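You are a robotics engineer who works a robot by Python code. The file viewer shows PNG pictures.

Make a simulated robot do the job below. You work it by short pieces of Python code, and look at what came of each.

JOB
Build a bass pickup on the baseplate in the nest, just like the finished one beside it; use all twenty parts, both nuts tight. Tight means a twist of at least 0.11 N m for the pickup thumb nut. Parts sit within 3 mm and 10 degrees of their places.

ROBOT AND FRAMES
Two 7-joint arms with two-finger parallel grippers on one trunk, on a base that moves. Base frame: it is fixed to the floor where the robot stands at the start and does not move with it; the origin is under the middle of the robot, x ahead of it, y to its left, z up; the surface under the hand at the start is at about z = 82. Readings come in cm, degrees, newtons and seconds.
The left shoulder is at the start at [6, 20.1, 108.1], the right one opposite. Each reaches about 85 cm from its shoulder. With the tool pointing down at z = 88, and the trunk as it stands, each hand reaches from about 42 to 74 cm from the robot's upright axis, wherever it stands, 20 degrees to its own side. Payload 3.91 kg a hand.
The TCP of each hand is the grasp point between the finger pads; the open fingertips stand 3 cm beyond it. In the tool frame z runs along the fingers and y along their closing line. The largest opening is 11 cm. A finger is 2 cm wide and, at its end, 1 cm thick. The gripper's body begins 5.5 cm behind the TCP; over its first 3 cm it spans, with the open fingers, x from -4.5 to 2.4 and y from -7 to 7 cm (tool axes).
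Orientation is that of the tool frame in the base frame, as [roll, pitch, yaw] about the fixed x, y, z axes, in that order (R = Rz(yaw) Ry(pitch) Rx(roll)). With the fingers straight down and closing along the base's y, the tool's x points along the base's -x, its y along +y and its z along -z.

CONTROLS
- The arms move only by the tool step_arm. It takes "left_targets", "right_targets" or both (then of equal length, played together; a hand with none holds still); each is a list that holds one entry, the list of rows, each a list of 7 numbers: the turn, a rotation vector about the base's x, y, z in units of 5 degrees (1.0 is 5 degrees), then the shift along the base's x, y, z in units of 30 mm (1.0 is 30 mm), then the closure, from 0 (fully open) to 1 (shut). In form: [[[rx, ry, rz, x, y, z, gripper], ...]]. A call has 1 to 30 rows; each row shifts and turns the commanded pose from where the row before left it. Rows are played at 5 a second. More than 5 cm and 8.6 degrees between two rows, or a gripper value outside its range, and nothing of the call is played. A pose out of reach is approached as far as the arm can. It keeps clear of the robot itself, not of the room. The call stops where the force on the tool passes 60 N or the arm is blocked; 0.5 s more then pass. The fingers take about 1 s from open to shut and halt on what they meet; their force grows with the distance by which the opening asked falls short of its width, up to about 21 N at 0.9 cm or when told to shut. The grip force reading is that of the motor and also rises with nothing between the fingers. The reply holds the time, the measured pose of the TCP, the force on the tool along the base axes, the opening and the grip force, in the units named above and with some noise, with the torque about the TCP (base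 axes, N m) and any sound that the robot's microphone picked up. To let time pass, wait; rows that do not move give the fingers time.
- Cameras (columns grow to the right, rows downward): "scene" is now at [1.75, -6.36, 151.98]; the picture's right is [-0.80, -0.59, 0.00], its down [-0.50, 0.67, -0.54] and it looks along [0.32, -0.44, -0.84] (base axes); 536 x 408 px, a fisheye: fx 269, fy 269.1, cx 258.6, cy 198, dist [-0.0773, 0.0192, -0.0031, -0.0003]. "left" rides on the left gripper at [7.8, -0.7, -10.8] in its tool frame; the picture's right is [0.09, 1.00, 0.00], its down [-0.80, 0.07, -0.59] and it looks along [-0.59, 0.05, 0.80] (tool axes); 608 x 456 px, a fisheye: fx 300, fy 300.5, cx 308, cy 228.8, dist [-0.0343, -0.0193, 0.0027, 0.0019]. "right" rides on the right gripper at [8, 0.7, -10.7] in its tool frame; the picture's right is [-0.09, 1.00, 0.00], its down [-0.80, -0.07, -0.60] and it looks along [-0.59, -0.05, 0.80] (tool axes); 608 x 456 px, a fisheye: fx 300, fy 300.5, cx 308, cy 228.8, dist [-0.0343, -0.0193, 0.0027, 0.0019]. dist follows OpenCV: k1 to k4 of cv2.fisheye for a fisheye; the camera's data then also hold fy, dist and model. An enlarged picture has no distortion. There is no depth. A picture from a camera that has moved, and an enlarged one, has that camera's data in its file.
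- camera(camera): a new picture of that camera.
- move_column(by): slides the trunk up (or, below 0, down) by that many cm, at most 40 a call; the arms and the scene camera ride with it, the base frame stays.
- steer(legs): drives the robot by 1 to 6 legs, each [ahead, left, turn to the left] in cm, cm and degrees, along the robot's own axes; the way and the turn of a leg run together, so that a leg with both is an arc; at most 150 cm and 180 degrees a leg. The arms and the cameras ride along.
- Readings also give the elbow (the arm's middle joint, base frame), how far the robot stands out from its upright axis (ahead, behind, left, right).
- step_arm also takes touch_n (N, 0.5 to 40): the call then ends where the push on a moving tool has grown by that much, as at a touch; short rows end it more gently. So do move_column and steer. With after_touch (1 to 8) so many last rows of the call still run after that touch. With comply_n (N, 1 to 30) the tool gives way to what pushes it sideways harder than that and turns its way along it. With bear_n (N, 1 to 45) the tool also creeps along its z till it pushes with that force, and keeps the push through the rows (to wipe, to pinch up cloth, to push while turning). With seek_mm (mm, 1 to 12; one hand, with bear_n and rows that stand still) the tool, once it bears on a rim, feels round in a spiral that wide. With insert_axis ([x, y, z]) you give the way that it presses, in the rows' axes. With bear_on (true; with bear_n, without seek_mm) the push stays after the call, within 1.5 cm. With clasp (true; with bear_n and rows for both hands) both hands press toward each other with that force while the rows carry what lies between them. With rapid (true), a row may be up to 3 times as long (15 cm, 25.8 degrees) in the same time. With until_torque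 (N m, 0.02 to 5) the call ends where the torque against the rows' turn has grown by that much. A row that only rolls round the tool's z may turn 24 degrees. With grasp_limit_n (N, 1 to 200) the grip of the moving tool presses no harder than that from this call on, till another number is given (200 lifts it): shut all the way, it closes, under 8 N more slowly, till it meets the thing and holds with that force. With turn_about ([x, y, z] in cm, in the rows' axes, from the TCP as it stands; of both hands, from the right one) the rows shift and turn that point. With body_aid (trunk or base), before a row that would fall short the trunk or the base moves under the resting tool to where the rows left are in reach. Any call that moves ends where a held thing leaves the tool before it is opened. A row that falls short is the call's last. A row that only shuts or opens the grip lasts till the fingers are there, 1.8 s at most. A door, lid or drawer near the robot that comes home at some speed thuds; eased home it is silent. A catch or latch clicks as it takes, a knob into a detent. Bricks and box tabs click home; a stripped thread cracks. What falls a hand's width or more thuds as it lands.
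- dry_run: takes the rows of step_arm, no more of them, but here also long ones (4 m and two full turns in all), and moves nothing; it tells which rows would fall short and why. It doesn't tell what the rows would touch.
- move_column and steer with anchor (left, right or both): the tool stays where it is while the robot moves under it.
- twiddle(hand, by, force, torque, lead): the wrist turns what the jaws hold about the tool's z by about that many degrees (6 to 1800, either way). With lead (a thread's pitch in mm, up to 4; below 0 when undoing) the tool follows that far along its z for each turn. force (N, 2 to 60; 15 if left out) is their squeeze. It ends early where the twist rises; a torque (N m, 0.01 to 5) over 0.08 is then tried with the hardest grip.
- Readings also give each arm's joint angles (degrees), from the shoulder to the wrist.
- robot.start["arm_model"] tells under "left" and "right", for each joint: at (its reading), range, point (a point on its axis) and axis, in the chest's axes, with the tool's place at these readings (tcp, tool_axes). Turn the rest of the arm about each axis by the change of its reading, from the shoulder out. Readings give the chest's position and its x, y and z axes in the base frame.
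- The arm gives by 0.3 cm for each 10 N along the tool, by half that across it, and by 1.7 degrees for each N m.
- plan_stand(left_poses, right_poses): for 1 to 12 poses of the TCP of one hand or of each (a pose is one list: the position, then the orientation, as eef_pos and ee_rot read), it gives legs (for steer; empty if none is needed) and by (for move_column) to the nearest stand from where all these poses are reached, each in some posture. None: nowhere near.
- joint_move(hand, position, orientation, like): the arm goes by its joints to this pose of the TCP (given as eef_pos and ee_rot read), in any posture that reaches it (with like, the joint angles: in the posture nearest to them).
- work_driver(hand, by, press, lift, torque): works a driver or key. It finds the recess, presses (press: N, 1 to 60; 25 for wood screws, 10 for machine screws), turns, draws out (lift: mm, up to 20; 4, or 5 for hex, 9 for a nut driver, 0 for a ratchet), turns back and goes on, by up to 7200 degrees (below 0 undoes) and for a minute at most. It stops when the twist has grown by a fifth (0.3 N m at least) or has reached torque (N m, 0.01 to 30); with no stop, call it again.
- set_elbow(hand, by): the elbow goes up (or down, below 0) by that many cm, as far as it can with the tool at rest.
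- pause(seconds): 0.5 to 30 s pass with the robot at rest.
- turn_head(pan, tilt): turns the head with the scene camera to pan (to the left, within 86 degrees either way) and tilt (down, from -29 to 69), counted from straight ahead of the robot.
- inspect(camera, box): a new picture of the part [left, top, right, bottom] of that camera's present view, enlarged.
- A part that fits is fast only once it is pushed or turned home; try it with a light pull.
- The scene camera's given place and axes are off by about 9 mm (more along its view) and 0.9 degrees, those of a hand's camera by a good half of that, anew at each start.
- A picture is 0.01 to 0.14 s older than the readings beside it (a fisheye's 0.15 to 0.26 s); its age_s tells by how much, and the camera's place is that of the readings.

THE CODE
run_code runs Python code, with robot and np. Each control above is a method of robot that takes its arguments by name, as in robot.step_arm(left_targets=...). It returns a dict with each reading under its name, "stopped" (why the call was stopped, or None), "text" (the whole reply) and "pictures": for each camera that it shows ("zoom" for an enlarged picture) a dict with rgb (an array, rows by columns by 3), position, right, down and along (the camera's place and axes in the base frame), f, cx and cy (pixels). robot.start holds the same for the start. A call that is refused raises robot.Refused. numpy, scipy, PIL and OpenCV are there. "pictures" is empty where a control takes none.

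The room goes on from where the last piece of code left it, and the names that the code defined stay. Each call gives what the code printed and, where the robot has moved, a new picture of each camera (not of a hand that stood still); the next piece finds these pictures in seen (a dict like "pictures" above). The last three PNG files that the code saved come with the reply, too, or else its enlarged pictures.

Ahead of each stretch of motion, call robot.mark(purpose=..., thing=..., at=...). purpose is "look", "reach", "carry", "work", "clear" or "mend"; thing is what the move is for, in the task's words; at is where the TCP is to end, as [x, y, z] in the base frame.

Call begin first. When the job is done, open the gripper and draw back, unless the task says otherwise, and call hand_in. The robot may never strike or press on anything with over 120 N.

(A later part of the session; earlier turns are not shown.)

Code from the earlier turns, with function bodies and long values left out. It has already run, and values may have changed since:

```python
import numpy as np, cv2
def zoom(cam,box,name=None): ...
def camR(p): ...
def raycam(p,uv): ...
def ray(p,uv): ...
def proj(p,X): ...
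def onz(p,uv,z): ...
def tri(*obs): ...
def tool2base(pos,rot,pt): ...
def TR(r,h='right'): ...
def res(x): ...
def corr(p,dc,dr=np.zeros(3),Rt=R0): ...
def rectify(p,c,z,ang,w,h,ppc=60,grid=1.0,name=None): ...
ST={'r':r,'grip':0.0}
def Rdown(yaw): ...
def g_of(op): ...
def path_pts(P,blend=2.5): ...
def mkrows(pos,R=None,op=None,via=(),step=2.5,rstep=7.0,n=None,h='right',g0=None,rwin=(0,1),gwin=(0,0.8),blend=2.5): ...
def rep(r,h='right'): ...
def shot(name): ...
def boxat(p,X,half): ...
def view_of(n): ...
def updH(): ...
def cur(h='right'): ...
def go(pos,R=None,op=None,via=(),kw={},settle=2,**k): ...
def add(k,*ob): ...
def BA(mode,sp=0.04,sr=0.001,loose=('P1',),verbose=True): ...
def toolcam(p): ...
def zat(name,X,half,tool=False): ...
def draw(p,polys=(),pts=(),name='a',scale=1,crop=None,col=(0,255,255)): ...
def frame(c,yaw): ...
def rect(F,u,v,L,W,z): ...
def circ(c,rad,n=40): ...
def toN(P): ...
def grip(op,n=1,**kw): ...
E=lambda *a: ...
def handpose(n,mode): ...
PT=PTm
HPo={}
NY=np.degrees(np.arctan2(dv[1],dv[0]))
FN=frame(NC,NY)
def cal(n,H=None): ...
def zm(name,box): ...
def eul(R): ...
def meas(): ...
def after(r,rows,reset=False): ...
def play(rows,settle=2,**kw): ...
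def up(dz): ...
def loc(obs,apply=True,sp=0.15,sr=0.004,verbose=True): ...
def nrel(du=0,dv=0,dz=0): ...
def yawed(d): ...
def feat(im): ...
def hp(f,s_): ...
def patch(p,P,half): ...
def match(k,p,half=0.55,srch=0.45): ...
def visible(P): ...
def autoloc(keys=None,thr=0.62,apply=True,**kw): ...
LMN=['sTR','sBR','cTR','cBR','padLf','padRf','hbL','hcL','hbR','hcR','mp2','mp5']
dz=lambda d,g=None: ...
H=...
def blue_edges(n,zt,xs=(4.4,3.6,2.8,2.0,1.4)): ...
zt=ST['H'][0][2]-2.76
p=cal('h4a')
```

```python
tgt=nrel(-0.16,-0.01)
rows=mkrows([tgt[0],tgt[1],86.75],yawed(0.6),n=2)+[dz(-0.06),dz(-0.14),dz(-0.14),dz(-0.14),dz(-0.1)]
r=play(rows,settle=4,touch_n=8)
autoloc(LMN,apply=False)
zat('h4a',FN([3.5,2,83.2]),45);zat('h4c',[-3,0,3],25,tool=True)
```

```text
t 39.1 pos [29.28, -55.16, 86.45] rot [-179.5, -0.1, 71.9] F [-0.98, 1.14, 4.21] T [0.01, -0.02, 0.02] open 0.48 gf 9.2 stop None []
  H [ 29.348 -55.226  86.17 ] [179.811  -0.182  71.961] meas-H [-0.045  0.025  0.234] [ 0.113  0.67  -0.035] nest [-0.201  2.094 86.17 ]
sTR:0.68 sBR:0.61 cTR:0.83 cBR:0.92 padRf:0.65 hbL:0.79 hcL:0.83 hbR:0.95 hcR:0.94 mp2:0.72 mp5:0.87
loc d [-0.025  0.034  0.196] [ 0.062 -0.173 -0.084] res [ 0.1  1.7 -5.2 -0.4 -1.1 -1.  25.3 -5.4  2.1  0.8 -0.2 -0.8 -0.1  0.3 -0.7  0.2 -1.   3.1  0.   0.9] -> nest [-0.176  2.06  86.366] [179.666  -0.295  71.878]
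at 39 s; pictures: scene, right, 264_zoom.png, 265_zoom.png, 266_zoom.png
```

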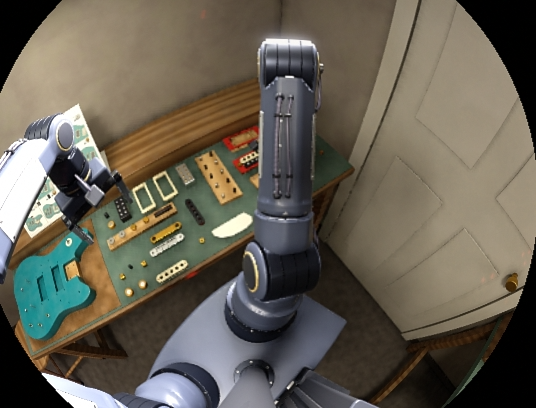

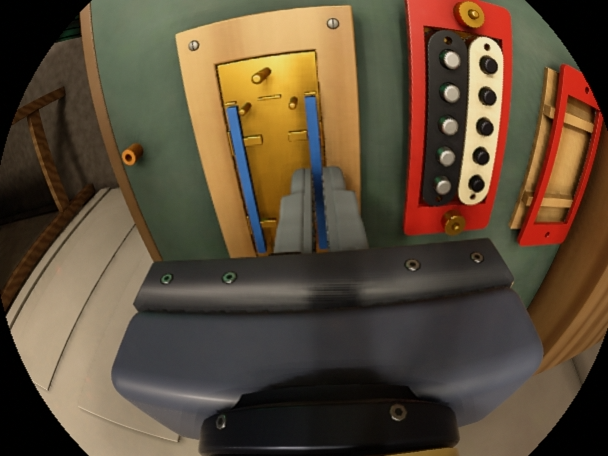

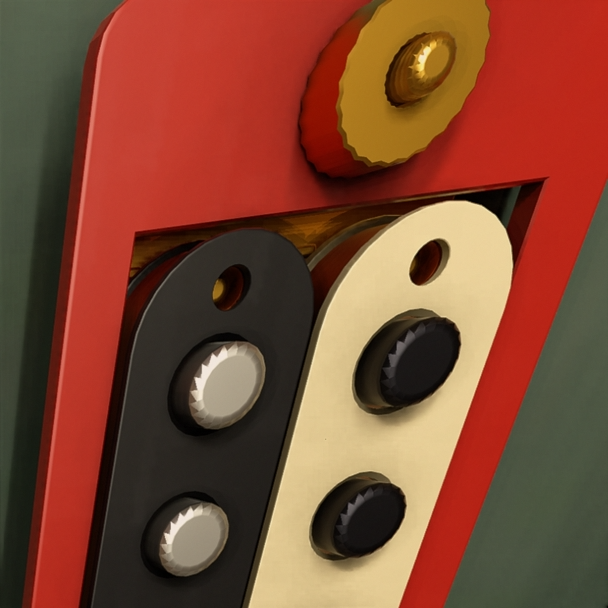

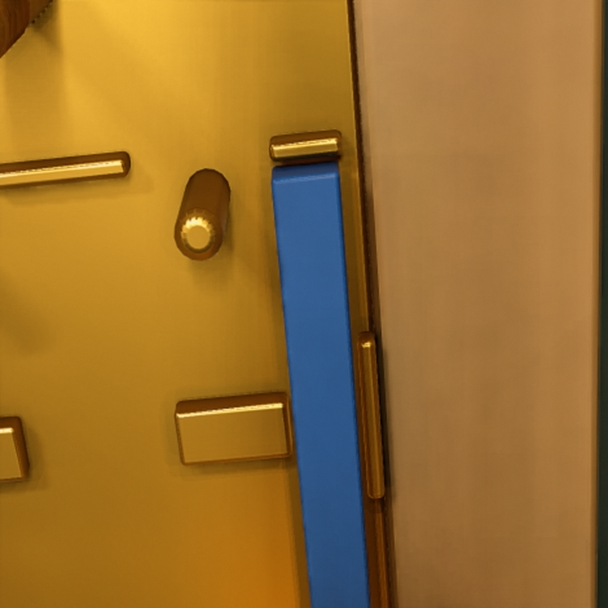

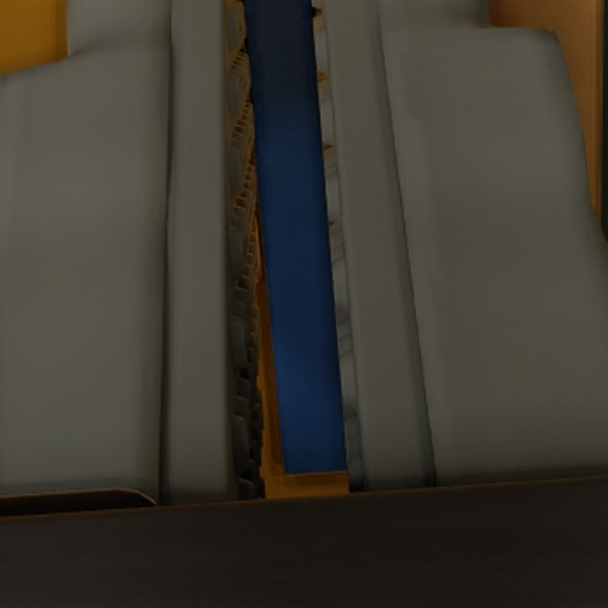

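```python
H=autoloc([k for k in LMN if k!='padRf'],apply=False,verbose=False)
zat('k2',FN([3.7,-1.7,83.2]),30);zat('k3',FN([-2.7,-1.7,83.2]),30);zat('k4',FN([4.5,0,83.2]),60)
for n in('k2','k3','k4'): HPo[n]=H
```

```text
sTR:0.68 sBR:0.61 cTR:0.83 cBR:0.92 hbL:0.79 hcL:0.83 hbR:0.96 hcR:0.94 mp2:0.72 mp5:0.87
at 39 s; pictures: 278_zoom.png, 279_zoom.png, 280_zoom.png
```

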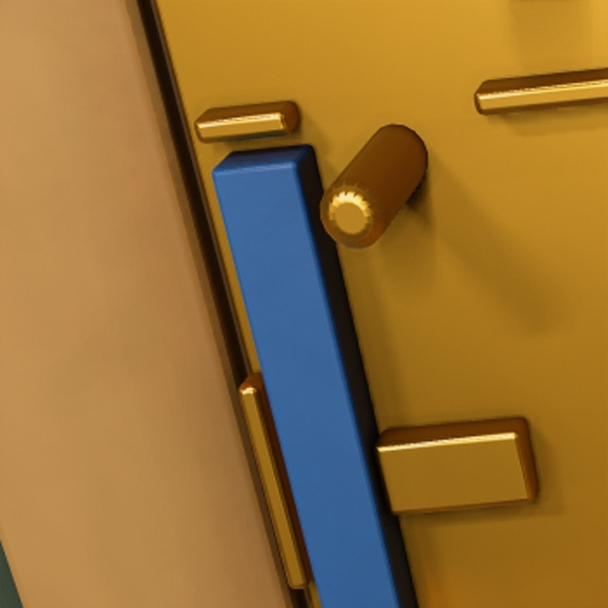

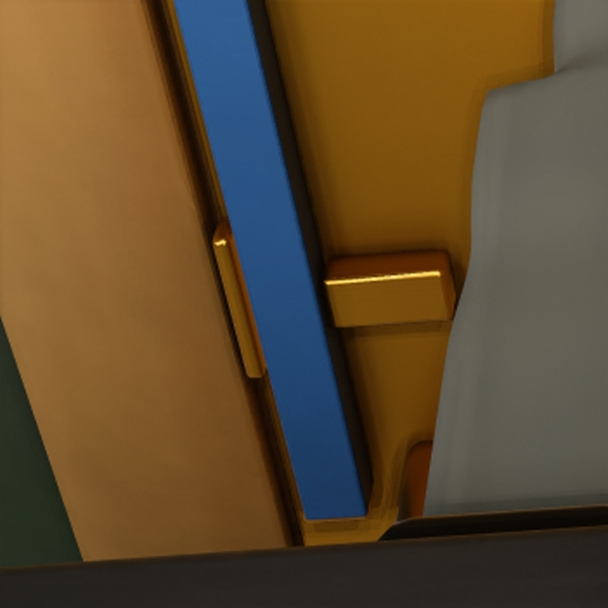

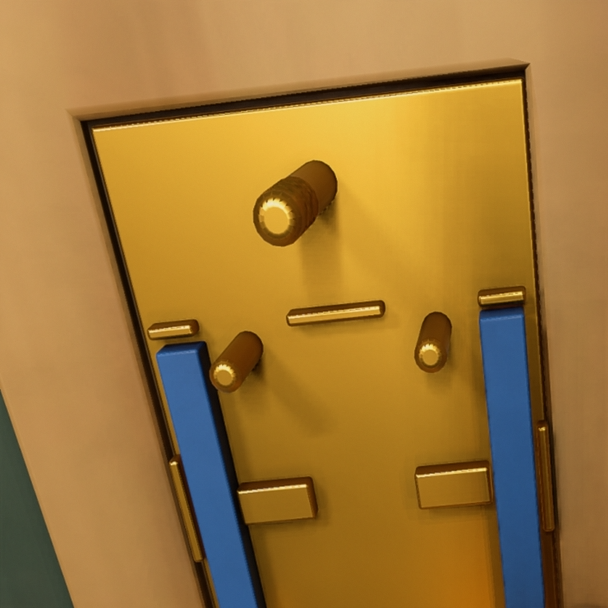

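```python
HPo['h3a']=(FN([0.052,-2.024,86.301]),E(179.458,-0.088,72.204))
a_,b_=cal('h3a'),cal('k2')
for nm,u1,u2 in [('sp top in',(333,178),(301,167)),('sp top out',(265,184),(213,175)),('sp bot in',(330,164),(313,146)),('pad top out',(352,394),(377,449)),('pad top in',(464,384),(521,433)),('pad bot in',(462,373),(528,417)),('pin top',(405,216),(348,216)),('rib top',(255,148),(196,126)),('fence top',(262,349),(247,391))]:
    X,e=tri((a_,u1),(b_,u2)); print(nm,toN(X),e)
for z in(82.9,83.0,83.1,83.2): print(z,toN(onz(cal('k2'),(395,157),z)),toN(onz(cal('k4'),(316,181),z)))
```

```text
sp top in [ 4.68  -1.715 83.213] [0.016 0.016]
sp top out [ 4.689 -2.266 83.23 ] [0.015 0.015]
sp bot in [ 4.7   -1.725 82.774] [0.01 0.01]
pad top out [ 2.874 -1.674 83.107] [0.022 0.022]
pad top in [ 2.879 -0.693 83.101] [0.014 0.014]
pad bot in [ 2.882 -0.683 82.803] [0.01 0.01]
pin top [ 4.616 -1.209 84.351] [0.011 0.011]
rib top [ 4.952 -2.322 83.138] [0.009 0.009]
fence top [ 3.357 -2.419 83.179] [0.022 0.022]
82.9 [ 4.602 -1.194 82.9  ] [ 6.32   0.027 82.9  ]
83.0 [ 4.622 -1.172 83.   ] [ 6.329  0.041 83.   ]
83.1 [ 4.642 -1.149 83.1  ] [ 6.337  0.056 83.1  ]
83.2 [ 4.662 -1.127 83.2  ] [ 6.346  0.07  83.2  ]
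at 39 s; pictures: none, as the robot has not moved
```

```python
for n in('h4a','h4c'): HPo[n]=H
for z in (83.35,83.6):
    a1=toN(onz(cal('k2'),[(213,175),(301,167)],z)); b1=toN(onz(cal('k3'),[(303,519),(366,516)],z))
    a2=toN(onz(cal('h4a'),[(273,182),(341,177)],z)); b2=toN(onz(cal('h4c'),[(285,474),(347,472)],z))
    print(z,a1.mean(0),b1.mean(0),np.linalg.norm(a1.mean(0)-b1.mean(0)),'|',a2.mean(0),b2.mean(0),np.linalg.norm(a2.mean(0)-b2.mean(0)))
print('padLn',toN(onz(cal('k3'),[(326,281),(440,273),(447,320),(336,326)],83.28)))
print('padRn',toN(onz(cal('k2'),[(377,449),(521,433),(528,499),(392,514)],83.28)))
zat('k5',[1.2,0,3],18,tool=True)
```

```text
83.35 [ 4.694 -1.957 83.35 ] [-4.915 -2.007 83.35 ] 9.60906125472136 | [ 4.711  2.081 83.35 ] [-4.978  2.05  83.35 ] 9.688941561861354
83.6 [ 4.744 -1.886 83.6  ] [-4.703 -1.936 83.6  ] 9.44733106377401 | [ 4.761  2.084 83.6  ] [-4.765  2.053 83.6  ] 9.525866904791435
padLn [[-2.488 -1.627 83.28 ]
 [-2.497 -0.702 83.28 ]
 [-2.964 -0.719 83.28 ]
 [-2.938 -1.63  83.28 ]]
padRn [[ 2.907 -1.634 83.28 ]
 [ 2.921 -0.663 83.28 ]
 [ 2.477 -0.701 83.28 ]
 [ 2.463 -1.634 83.28 ]]
at 39 s; pictures: 281_zoom.png
```

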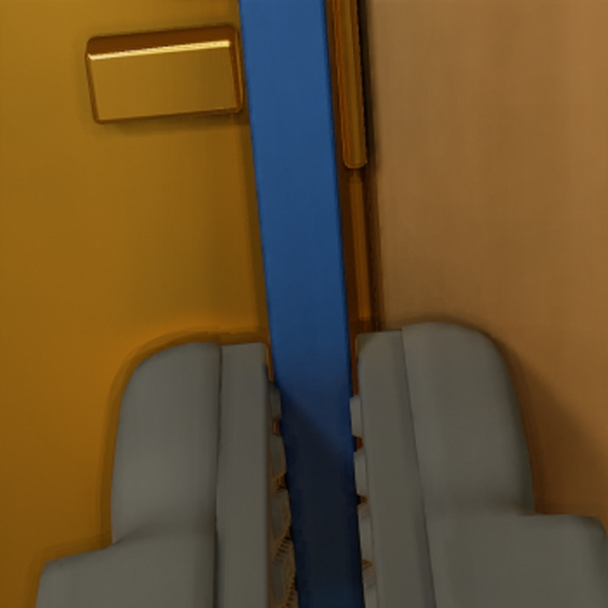

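```python
robot.mark(purpose='clear',thing='second spacer',at=up(3).tolist())
r=grip(2.0,settle=1)
H=autoloc([k for k in LMN if k!='padRf'],apply=False)
zat('k6',FN([3.5,2,83.2]),45); HPo['k6']=H
zat('k7',[-3,0,3],30,tool=True); HPo['k7']=H
```

```text
t 40.5 pos [29.32, -55.18, 86.46] rot [-179.4, -0.1, 71.9] F [-0.57, 0.11, 0.47] T [-0.01, 0.0, -0.02] open 1.97 gf 0.0 stop None []
  H [ 29.348 -55.226  86.17 ] [179.811  -0.182  71.961] meas-H [-0.07  -0.041  0.287] [ 0.158  0.763 -0.088] nest [-0.201  2.094 86.17 ]
sTR:0.68 sBR:0.61 cTR:0.83 cBR:0.92 hbL:0.79 hcL:0.83 hbR:0.96 hcR:0.93 mp2:0.72 mp5:0.87
loc d [0.008 0.014 0.238] [ 0.164 -0.002 -0.082] res [ 1.6  1.3 -3.7 -1.2 -0.  -1.4  2.3 -0.2  0.1 -1.6 -0.1  0.4 -0.7  0.3 -1.   2.2  0.5  0.9] -> nest [-0.185  2.098 86.408] [179.86   -0.339  71.878]
at 41 s; pictures: scene, right, 293_zoom.png, 294_zoom.png, 295_zoom.png
```

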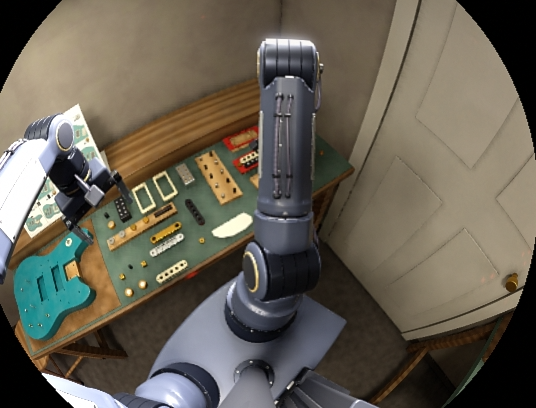

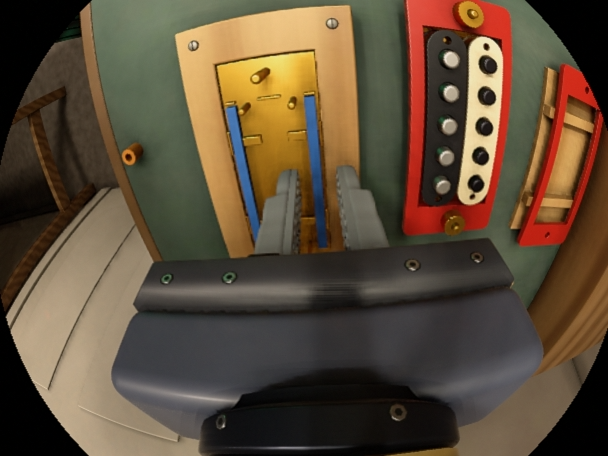

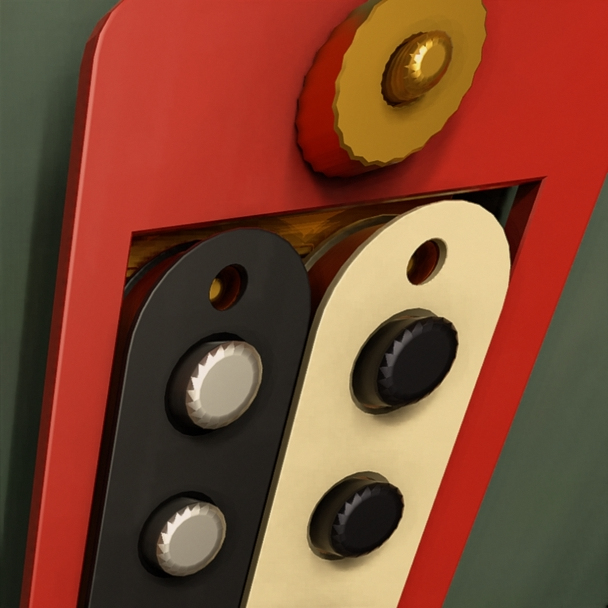

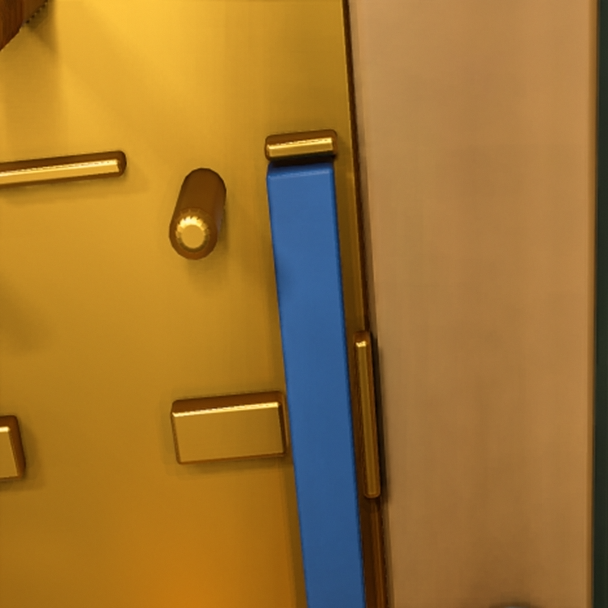

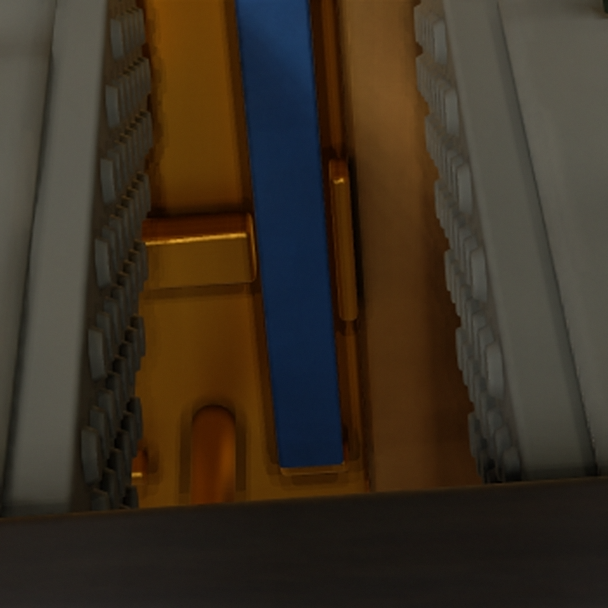

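```python
MGy=64.1; MG=PT['mgn']-4.76*np.array([np.cos(np.radians(MGy)),np.sin(np.radians(MGy)),0]); print(MG)
robot.mark(purpose='reach',thing='magnet',at=[MG[0],MG[1],86.33])
ST['H']=(ST['H'][0],E(179.9,-0.1,71.9))
r=go([MG[0],MG[1],86.33],MGy,op=2.5,via=[up(4.3),[MG[0],MG[1],90.2]],step=2.2,rwin=(0.15,0.8),gwin=(0.2,0.6),blend=2)
zat('g3a',[2.3,0,3],65,tool=True)
m=autoloc(['slF','nutF','sTL','sBL','mgn','mstL','cTL','cBL'],apply=False)
draw(cal('g3a'),[rect(frame(MG,MGy),0,0,9.5,1.27,83.6)],name='b')
```

```text
[ 36.419 -74.168  83.598]
t 44.3 pos [36.45, -74.18, 86.41] rot [-179.7, 0.1, 64.4] F [-0.05, -0.04, -0.19] T [-0.03, -0.03, 0.01] open 2.49 gf 0.1 stop None []
  H [ 36.419 -74.168  86.33 ] [180.    0.   64.1] meas-H [-0.04  -0.032 -0.045] [-0.01   0.321  0.208] nest [-15.983  14.732  86.33 ]
sTL:0.85 sBL:0.91 mgn:0.93 cTL:0.87 cBL:0.84
loc d [-0.184 -0.082 -0.143] [-0.024  0.197  0.141] res [-0.3  1.   0.1  0.4 -0.2 -0.  -1.5  1.1  1.4 -1.4] -> nest [-16.118  14.583  86.187] [-179.833    0.108   64.242]
at 44 s; pictures: scene, right, b.png
```

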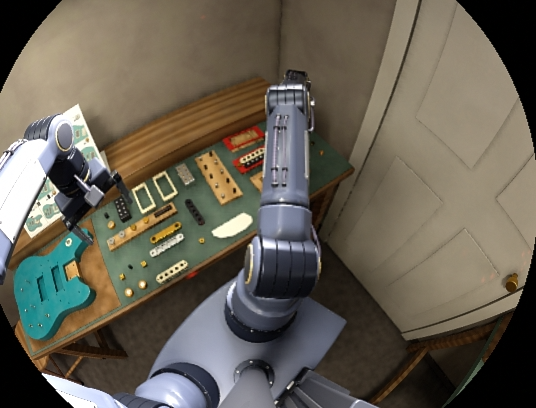

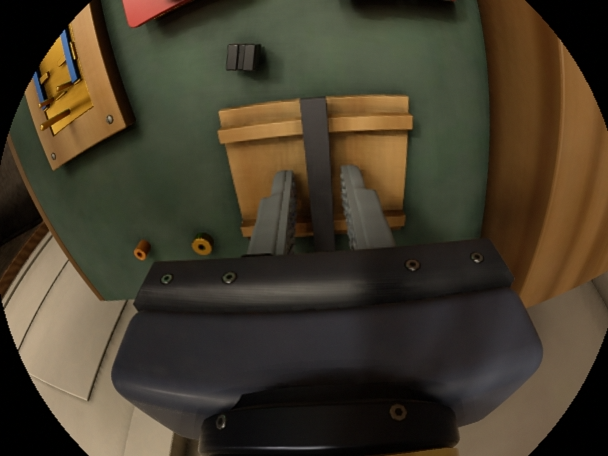

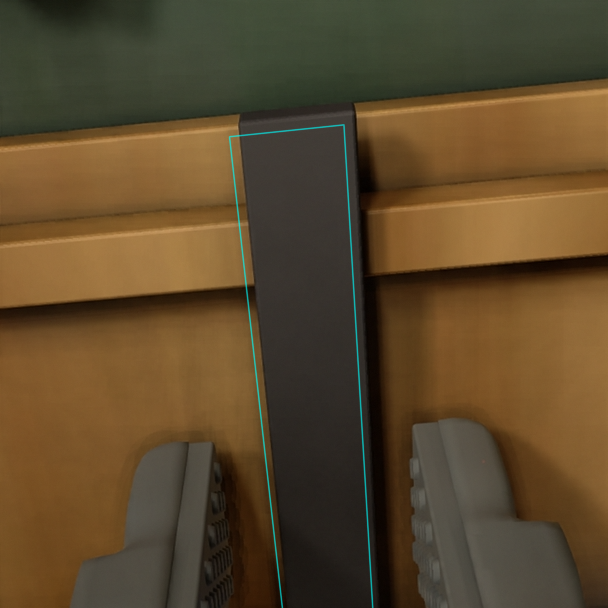

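```python
zm('P6a',[210,85,420,255]);zm('P6b',[125,210,225,270])
print({k:proj(cal('P6b'),PT[k])[0].round(1).tolist() for k in ['slF','nutF']})
```

```text
{'slF': [113.6, 390.3], 'nutF': [485.8, 341.5]}
at 44 s; pictures: 306_zoom.png, 307_zoom.png
```

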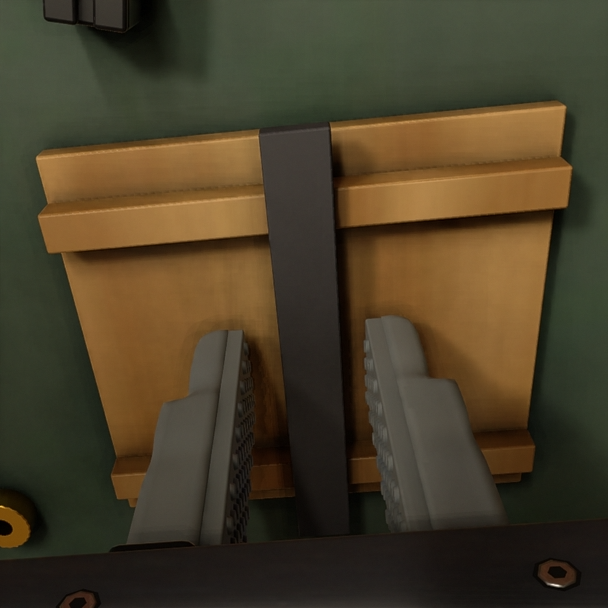

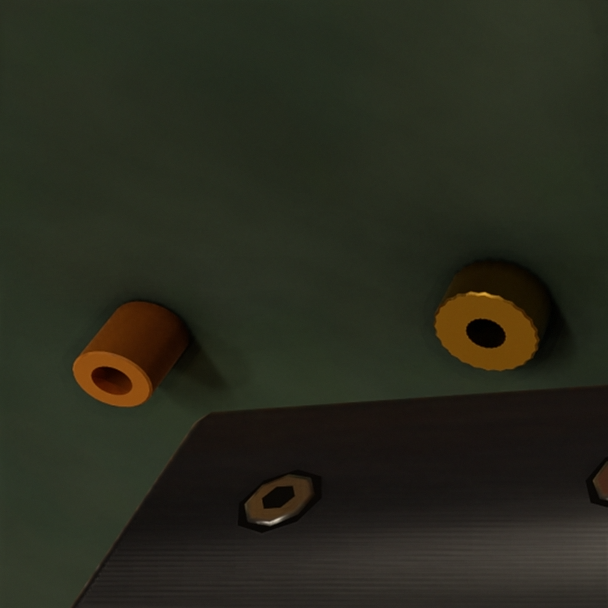

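```python
PT['rail1']=tri((cal('P4a'),(589,139)),(cal('mag1'),(482,552)),(cal('P3d'),(521,165)))[0]
PT['rail2']=tri((cal('P4a'),(580,186)),(cal('mag1'),(452,543)),(cal('P3d'),(513,206)))[0]
ob=[('P6a','mgn',(295,133)),('P6a','rail1',(571,166)),('P6a','rail2',(567,207)),('P6b','slF',(112,380)),('P6b','nutF',(486,332))]
for k in('sTL','sBL','cTL','cBL'): ob.append(('lm_'+k,k,match(k,cal('lm_'+k))[1]))
H=loc(ob); print(H[0])
rows=mkrows([MG[0]-0.03,MG[1]-0.06,86.37],None,n=2,op=1.9)+[dz(0,1.0)]
r=play(rows)
zat('g3c',[2.3,0,3],65,tool=True)
robot.mark(purpose='carry',thing='magnet',at=FN([0,0,86.5]).tolist())
r=go(FN([-0.06,0.02,87.0]),NY,via=[up(4.2),FN([0,0,90.6])],step=2.0,rwin=(0.15,0.8),blend=2)
LMN=['sTR','sBR','cTR','cBR','hbL','hcL','hbR','hcR','mp2','mp5']
autoloc(LMN)
zat('h5a',FN([3.8,0,83.2]),55);zat('h5c',[-3,0,3],30,tool=True);zat('h5d',FN([0,0,83.2]),90)
```

```text
loc d [-0.147 -0.076 -0.108] [-0.223  0.38   0.22 ] res [-0.7 -2.5 -0.7  0.8 -0.7  0.8  0.4  0.2  1.3  1.2 -0.2  0.4 -0.2 -0.4 -1.5  0.5  1.  -2.1] -> nest [-16.101  14.617  86.222] [-179.755    0.366   64.321]
[ 36.273 -74.243  86.222]
t 46.9 pos [36.51, -74.29, 86.45] rot [-179.6, 0.1, 64.4] F [0.3, 0.07, -0.07] T [-0.01, -0.01, 0.01] open 1.23 gf 8.7 stop None []
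  H [ 36.389 -74.228  86.37 ] [-179.755    0.366   64.321] meas-H [ 0.09  -0.044 -0.003] [ 0.249  0.031 -0.029] nest [-16.049  14.722  86.37 ]
t 51.0 pos [27.48, -54.38, 87.01] rot [-179.5, -0.2, 71.5] F [0.3, -0.17, -1.01] T [-0.01, -0.01, 0.02] open 1.23 gf 8.9 stop None []
  H [ 27.422 -54.444  87.   ] [-180.       0.      71.785] meas-H [0.064 0.05  0.094] [ 0.336  0.299 -0.253] nest [-0.06  0.02 87.  ]
sTR:0.72 sBR:0.64 cTR:0.78 cBR:0.89 hbL:0.80 hcL:0.83 hbR:0.94 hcR:0.92 mp2:0.74 mp5:0.87
loc d [0.079 0.111 0.124] [ 0.298 -0.123 -0.383] res [ 1.7  1.6  1.3 -0.  -3.2 -1.5 -0.9 -0.5  1.4 -0.3 -0.2 -1.2  0.2 -0.  -0.5  0.2 -1.5  2.2  0.8  0.4] -> nest [ 0.071  0.06  87.124] [179.977  -0.322  71.403]
at 51 s; pictures: scene, right, 323_zoom.png, 324_zoom.png, 325_zoom.png
```

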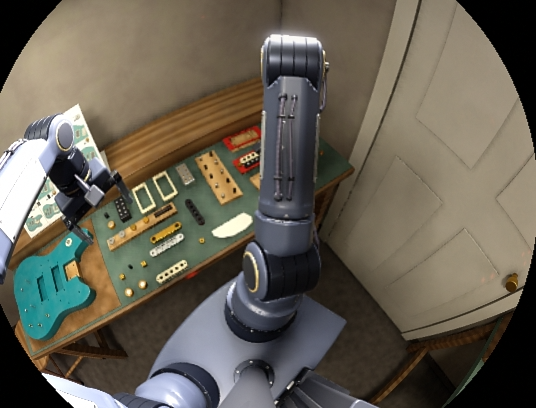

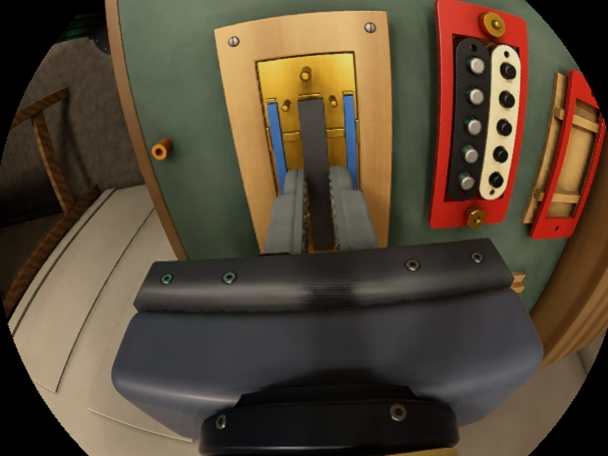

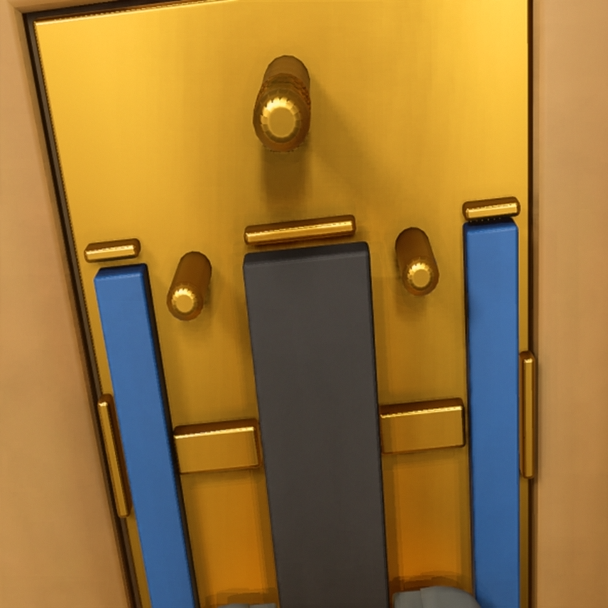

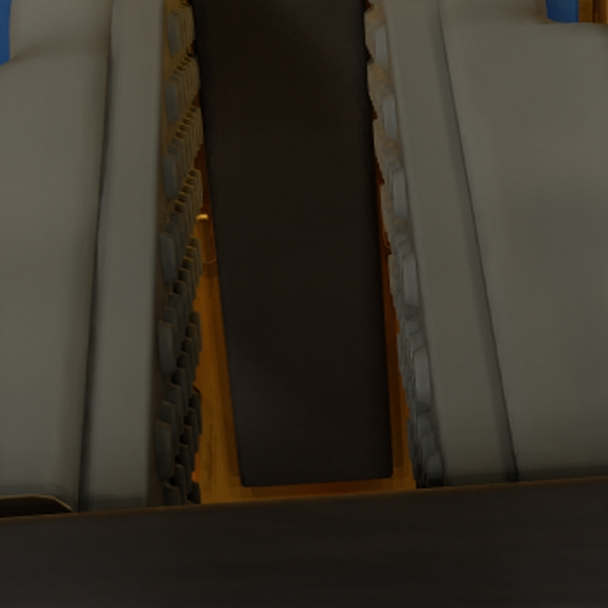

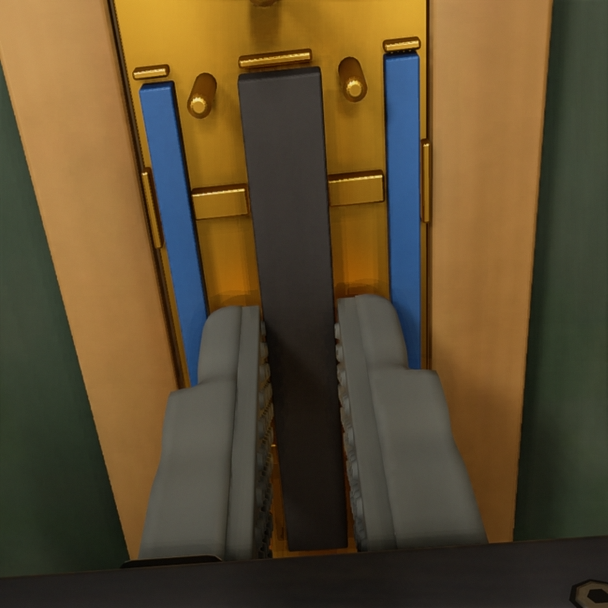

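```python
p=cal('h5a')
print('sp2 top',toN(tri((p,(466,236)),(cal('k6'),(268,180)))[0]),toN(tri((p,(519,233)),(cal('k6'),(335,176)))[0]))
print('pad2 top',toN(tri((p,(464,406)),(cal('k6'),(283,404)))[0]),toN(tri((p,(463,445)),(cal('k6'),(286,456)))[0]))
print('sp1 top',toN(tri((p,(94,281)),(cal('k2'),(213,175)))[0]),toN(tri((p,(147,277)),(cal('k2'),(301,167)))[0]))
print('pad1 top',toN(tri((p,(174,435)),(cal('k2'),(377,449)))[0]),toN(tri((p,(257,428)),(cal('k2'),(521,433)))[0]))
zt=ST['H'][0][2]-2.77
print('near',toN(onz(p,[(244,266),(370,255)],zt)),'mid',toN(onz(p,[(275,590),(389,580)],zt)),'far',toN(onz(cal('h5c'),[(242,486),(392,477)],zt)))
print('rib',toN(onz(p,[(245,235),(355,224),(246,246),(355,234)],83.2)))
print('pads',toN(onz(p,[(257,428),(261,467),(381,414),(383,451)],83.28)))
print('far pad',toN(onz(cal('h5c'),[(211,216),(215,260),(387,205),(389,248)],83.28)))
print('pins',toN(onz(p,[(183,301),(421,275)],84.4)),toN(onz(p,(279,119),85.8)))
zat('h5e',FN([4.6,2,83.3]),18);zat('h5f',FN([-2.7,0,83.3]),18)
```

```text
sp2 top [ 4.711  1.807 83.278] [ 4.712  2.354 83.408]
pad2 top [ 2.844  1.747 83.101] [ 2.362  1.726 83.046]
sp1 top [ 4.705 -2.213 83.419] [ 4.734 -1.61  83.624]
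pad1 top [ 2.902 -1.639 83.249] [ 2.897 -0.666 83.241]
near [[ 4.877 -0.525 84.354]
 [ 4.849  0.749 84.354]] mid [[ 1.349 -0.606 84.354]
 [ 1.339  0.723 84.354]] far [[-4.561 -0.619 84.354]
 [-4.588  0.646 84.354]]
rib [[ 4.944 -0.544 83.2  ]
 [ 4.931  0.642 83.2  ]
 [ 4.835 -0.547 83.2  ]
 [ 4.833  0.634 83.2  ]]
pads [[ 2.898 -0.659 83.28 ]
 [ 2.436 -0.667 83.28 ]
 [ 2.912  0.785 83.28 ]
 [ 2.479  0.78  83.28 ]]
far pad [[-2.523 -0.676 83.28 ]
 [-2.969 -0.687 83.28 ]
 [-2.561  0.782 83.28 ]
 [-2.994  0.776 83.28 ]]
pins [[ 4.62  -1.184 84.4  ]
 [ 4.619  1.247 84.4  ]] [ 6.313  0.009 85.8  ]
at 51 s; pictures: 327_zoom.png, 328_zoom.png
```

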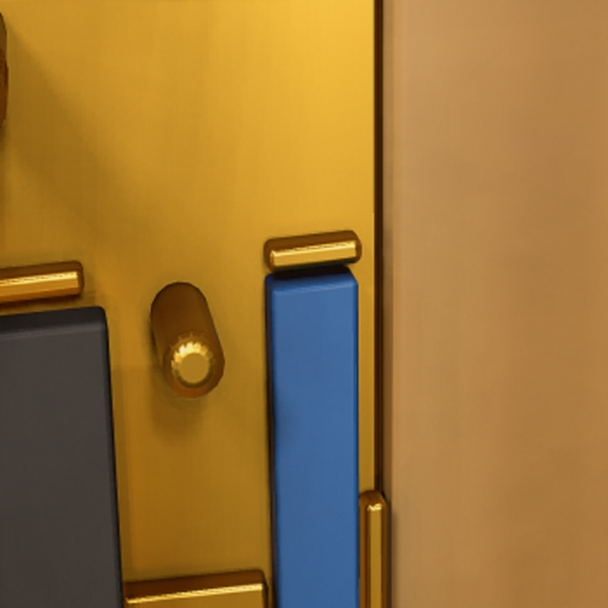

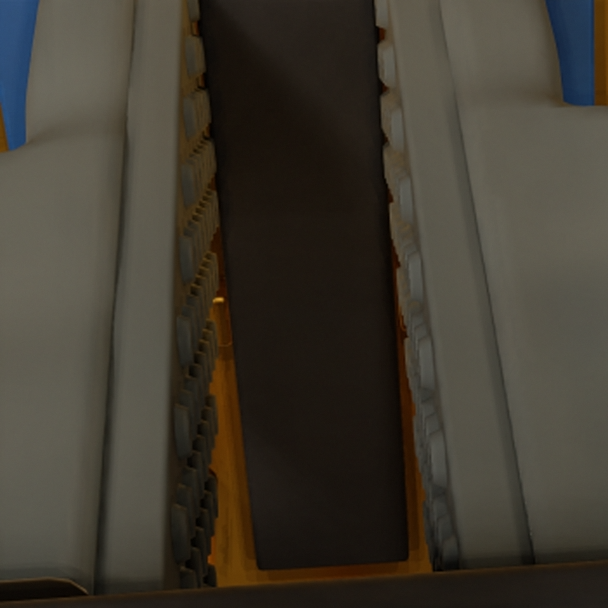

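```python
tgt=nrel(-0.14,-0.01)
rows=mkrows([tgt[0],tgt[1],86.88],yawed(0.55),n=2)+[dz(-0.06),dz(-0.12),dz(-0.12),dz(-0.08)]
r=play(rows,settle=4,touch_n=6)
H=autoloc(LMN,apply=False)
zat('h5a',FN([3.8,0,83.2]),55);zat('h5c',[-3,0,3],30,tool=True);zat('h5d',[1,0,3],50,tool=True)
```

```text
t 53.2 pos [27.59, -54.41, 86.5] rot [-179.8, -0.8, 71.9] F [-0.59, -0.03, -0.55] T [0.07, 0.03, -0.03] open 1.23 gf 9.4 stop None []
  H [ 27.447 -54.462  86.5  ] [179.977  -0.322  71.953] meas-H [ 0.081 -0.028  0.001] [0.362 0.063 0.011] nest [-0.069  0.05  86.5  ]
sTR:0.72 sBR:0.63 cTR:0.76 cBR:0.90 hbL:0.81 hcL:0.83 hbR:0.94 hcR:0.91 mp2:0.81 mp5:0.92
loc d [0.049 0.017 0.062] [ 0.296 -0.248 -0.032] res [ 1.9  1.1  1.   0.1 -3.  -1.2 -1.3 -0.2  1.4 -1.   0.  -0.8  0.7 -0.  -0.1  0.1 -2.1  2.2  0.5  0.4] -> nest [-0.038  0.091 86.562] [179.832  -0.68   71.922]
at 53 s; pictures: scene, right, 341_zoom.png, 342_zoom.png, 343_zoom.png
```

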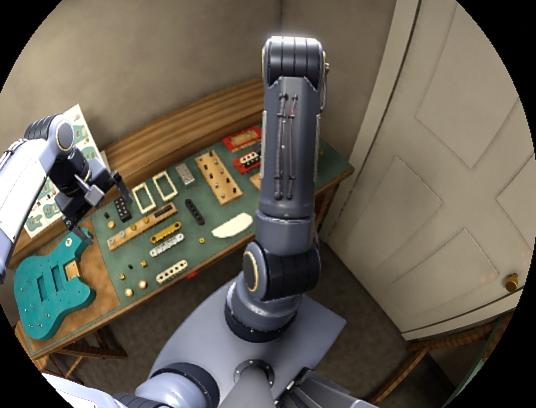

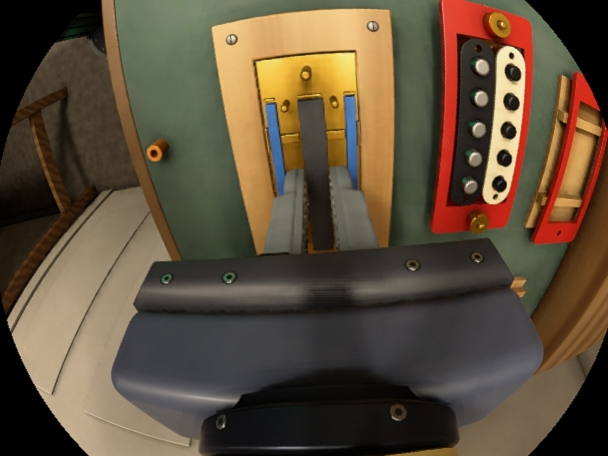

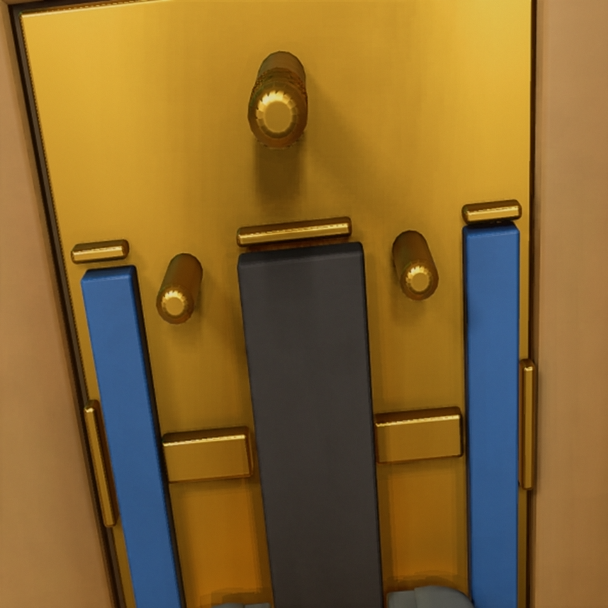

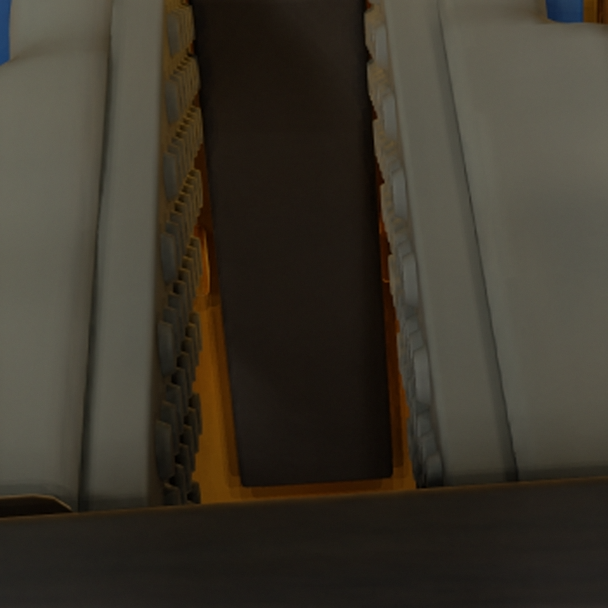

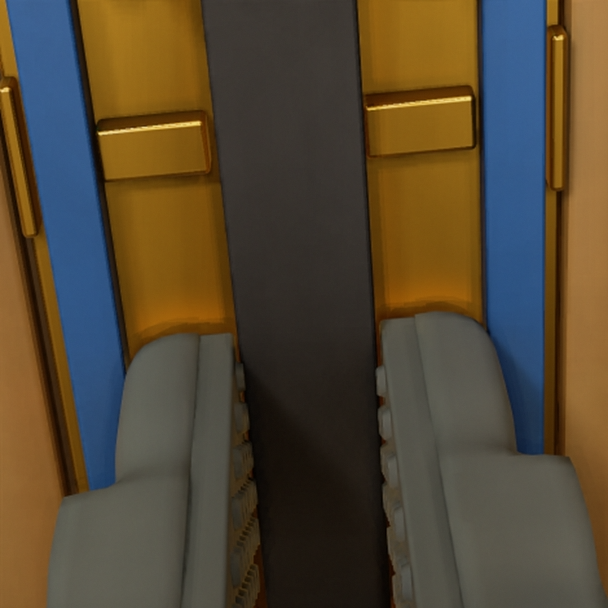

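```python
tgt=nrel(-0.01,-0.03,-0.08)
r=play(mkrows(tgt,None,n=2),settle=2)
robot.mark(purpose='clear',thing='magnet',at=up(3).tolist())
r=grip(1.75,settle=2)
H=autoloc(LMN,apply=False)
zat('h5a',FN([3.8,0,83.2]),55);zat('h5c',[-3,0,3],30,tool=True);zat('h5d',[1,0,3],50,tool=True)
for n in('h5a','h5c'): HPo[n]=H
```

```text
t 54.1 pos [27.42, -54.4, 86.45] rot [-179.8, -0.7, 71.9] F [-0.22, 0.14, -0.16] T [-0.01, 0.02, 0.0] open 1.23 gf 9.7 stop None []
  H [ 27.416 -54.462  86.42 ] [179.977  -0.322  71.953] meas-H [-0.042  0.003  0.053] [ 0.391  0.11  -0.016] nest [-0.079  0.02  86.42 ]
t 55.3 pos [27.43, -54.41, 86.44] rot [-179.9, -0.4, 72.3] F [-0.52, 0.54, 0.19] T [0.05, 0.03, -0.02] open 1.57 gf 0.1 stop None []
  H [ 27.416 -54.462  86.42 ] [179.977  -0.322  71.953] meas-H [-0.003 -0.019  0.022] [0.135 0.039 0.345] nest [-0.079  0.02  86.42 ]
sTR:0.72 sBR:0.64 cTR:0.71 cBR:0.86 hbL:0.81 hcL:0.82 hbR:0.94 hcR:0.92 mp2:0.82 mp5:0.91
loc d [0.015 0.009 0.017] [ 0.077 -0.255  0.278] res [ 2.1  1.7  0.6  0.  -2.3 -1.8 -1.4 -0.2  1.5 -0.5  0.2 -1.3  0.6 -0.  -0.3  0.1 -1.9  2.3  0.7  0.3] -> nest [-0.067  0.032 86.437] [179.758  -0.473  72.232]
at 55 s; pictures: scene, right, 359_zoom.png, 360_zoom.png, 361_zoom.png
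```

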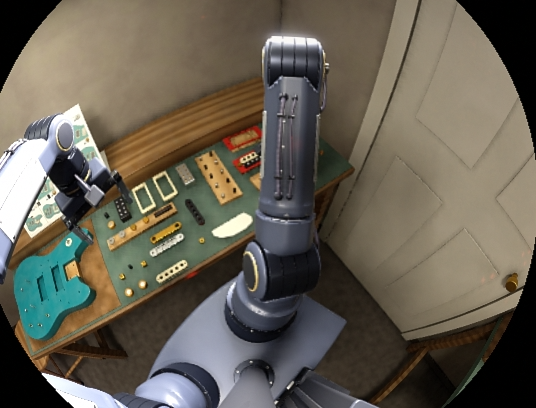

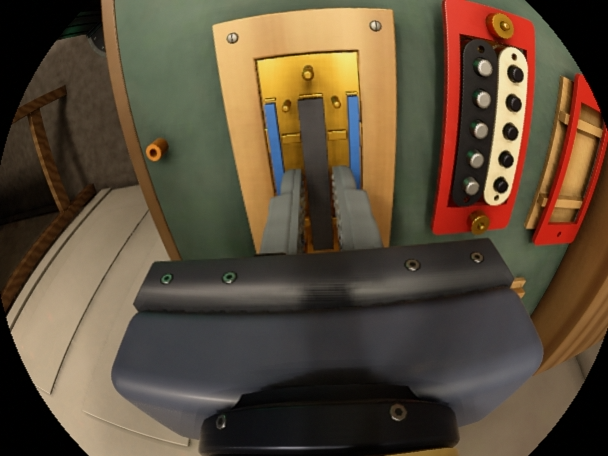

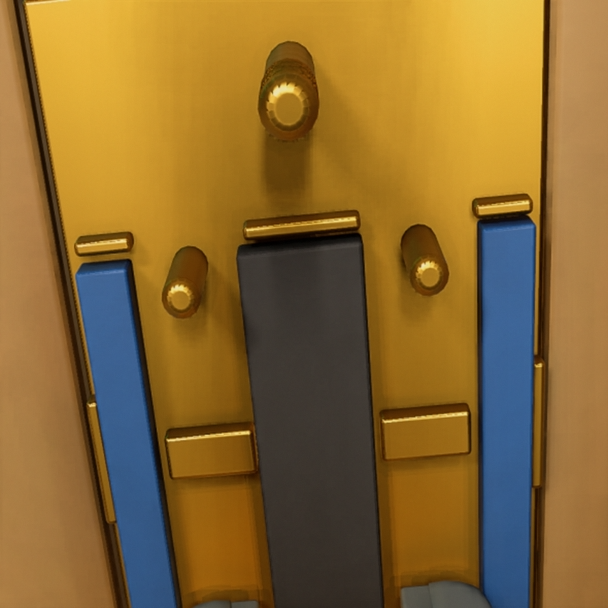

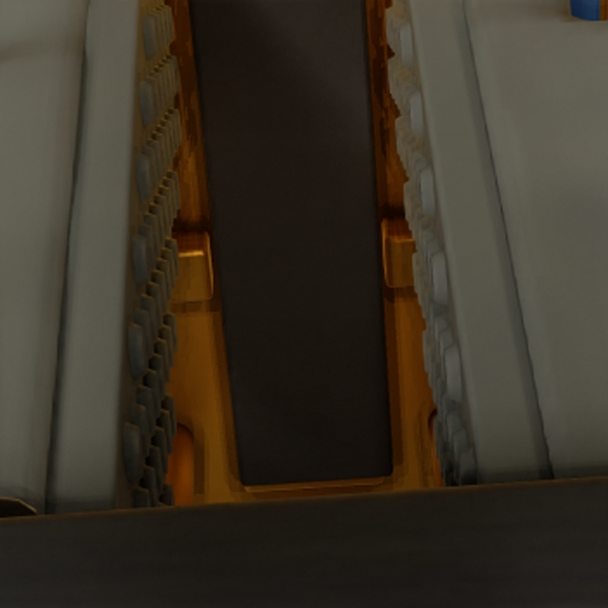

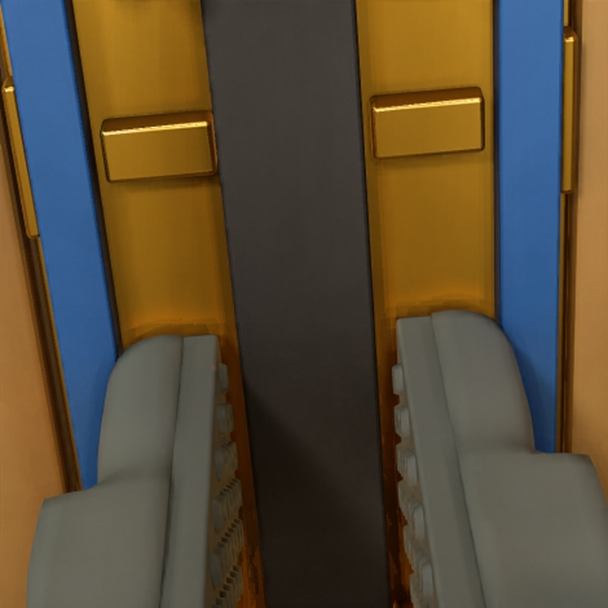

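```python
r=grip(1.41,n=2,settle=2)
zat('h5d',[1,0,3],50,tool=True)
```

```text
t 57.3 pos [27.46, -54.39, 86.45] rot [-179.7, -0.3, 72.2] F [-0.51, 0.26, 0.09] T [0.0, 0.03, 0.02] open 1.61 gf 0.0 stop None []
  H [ 27.416 -54.462  86.42 ] [179.977  -0.322  71.953] meas-H [ 0.034 -0.011  0.014] [0.105 0.339 0.2  ] nest [-0.079  0.02  86.42 ]
at 57 s; pictures: scene, 365_zoom.png
```

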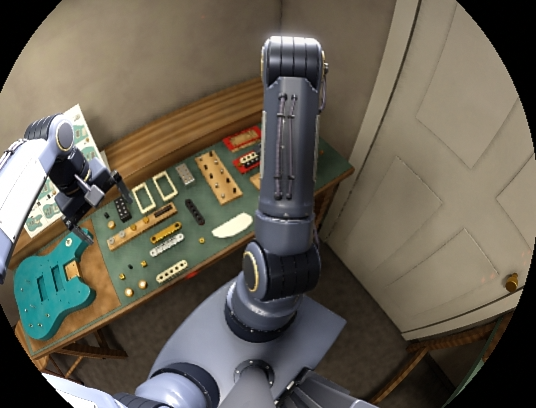

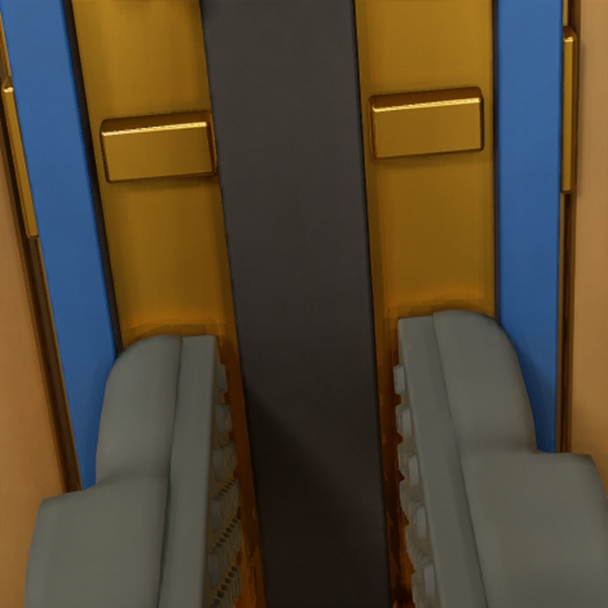

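```python
r=robot.pause(seconds=1.0); after(r,[])
```

```text
t 58.3 pos [27.46, -54.39, 86.45] rot [-179.8, -0.3, 72.1] F [-0.98, 0.46, 0.04] T [-0.1, 0.07, 0.01] open 1.61 gf 0.1 stop None []
  H [ 27.416 -54.462  86.42 ] [179.977  -0.322  71.953] meas-H [0.076 0.018 0.009] [0.152 0.154 0.198] nest [-0.079  0.02  86.42 ]
at 58 s; pictures: scene
```

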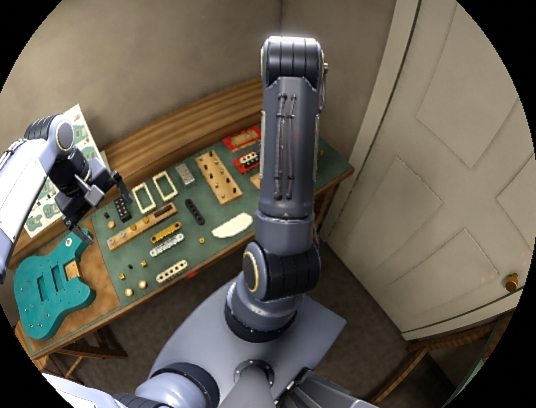

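```python
r=grip(1.295,n=1,settle=3)
zat('h5d',[1,0,3],50,tool=True)
```

```text
t 59.3 pos [27.56, -54.55, 86.42] rot [-179.6, -0.6, 72.1] F [-0.71, 0.26, 0.22] T [-0.03, -0.01, 0.02] open 1.3 gf 0.1 stop None []
  H [ 27.416 -54.462  86.42 ] [179.977  -0.322  71.953] meas-H [ 0.146 -0.066 -0.004] [0.358 0.232 0.203] nest [-0.079  0.02  86.42 ]
at 59 s; pictures: scene, 372_zoom.png
```

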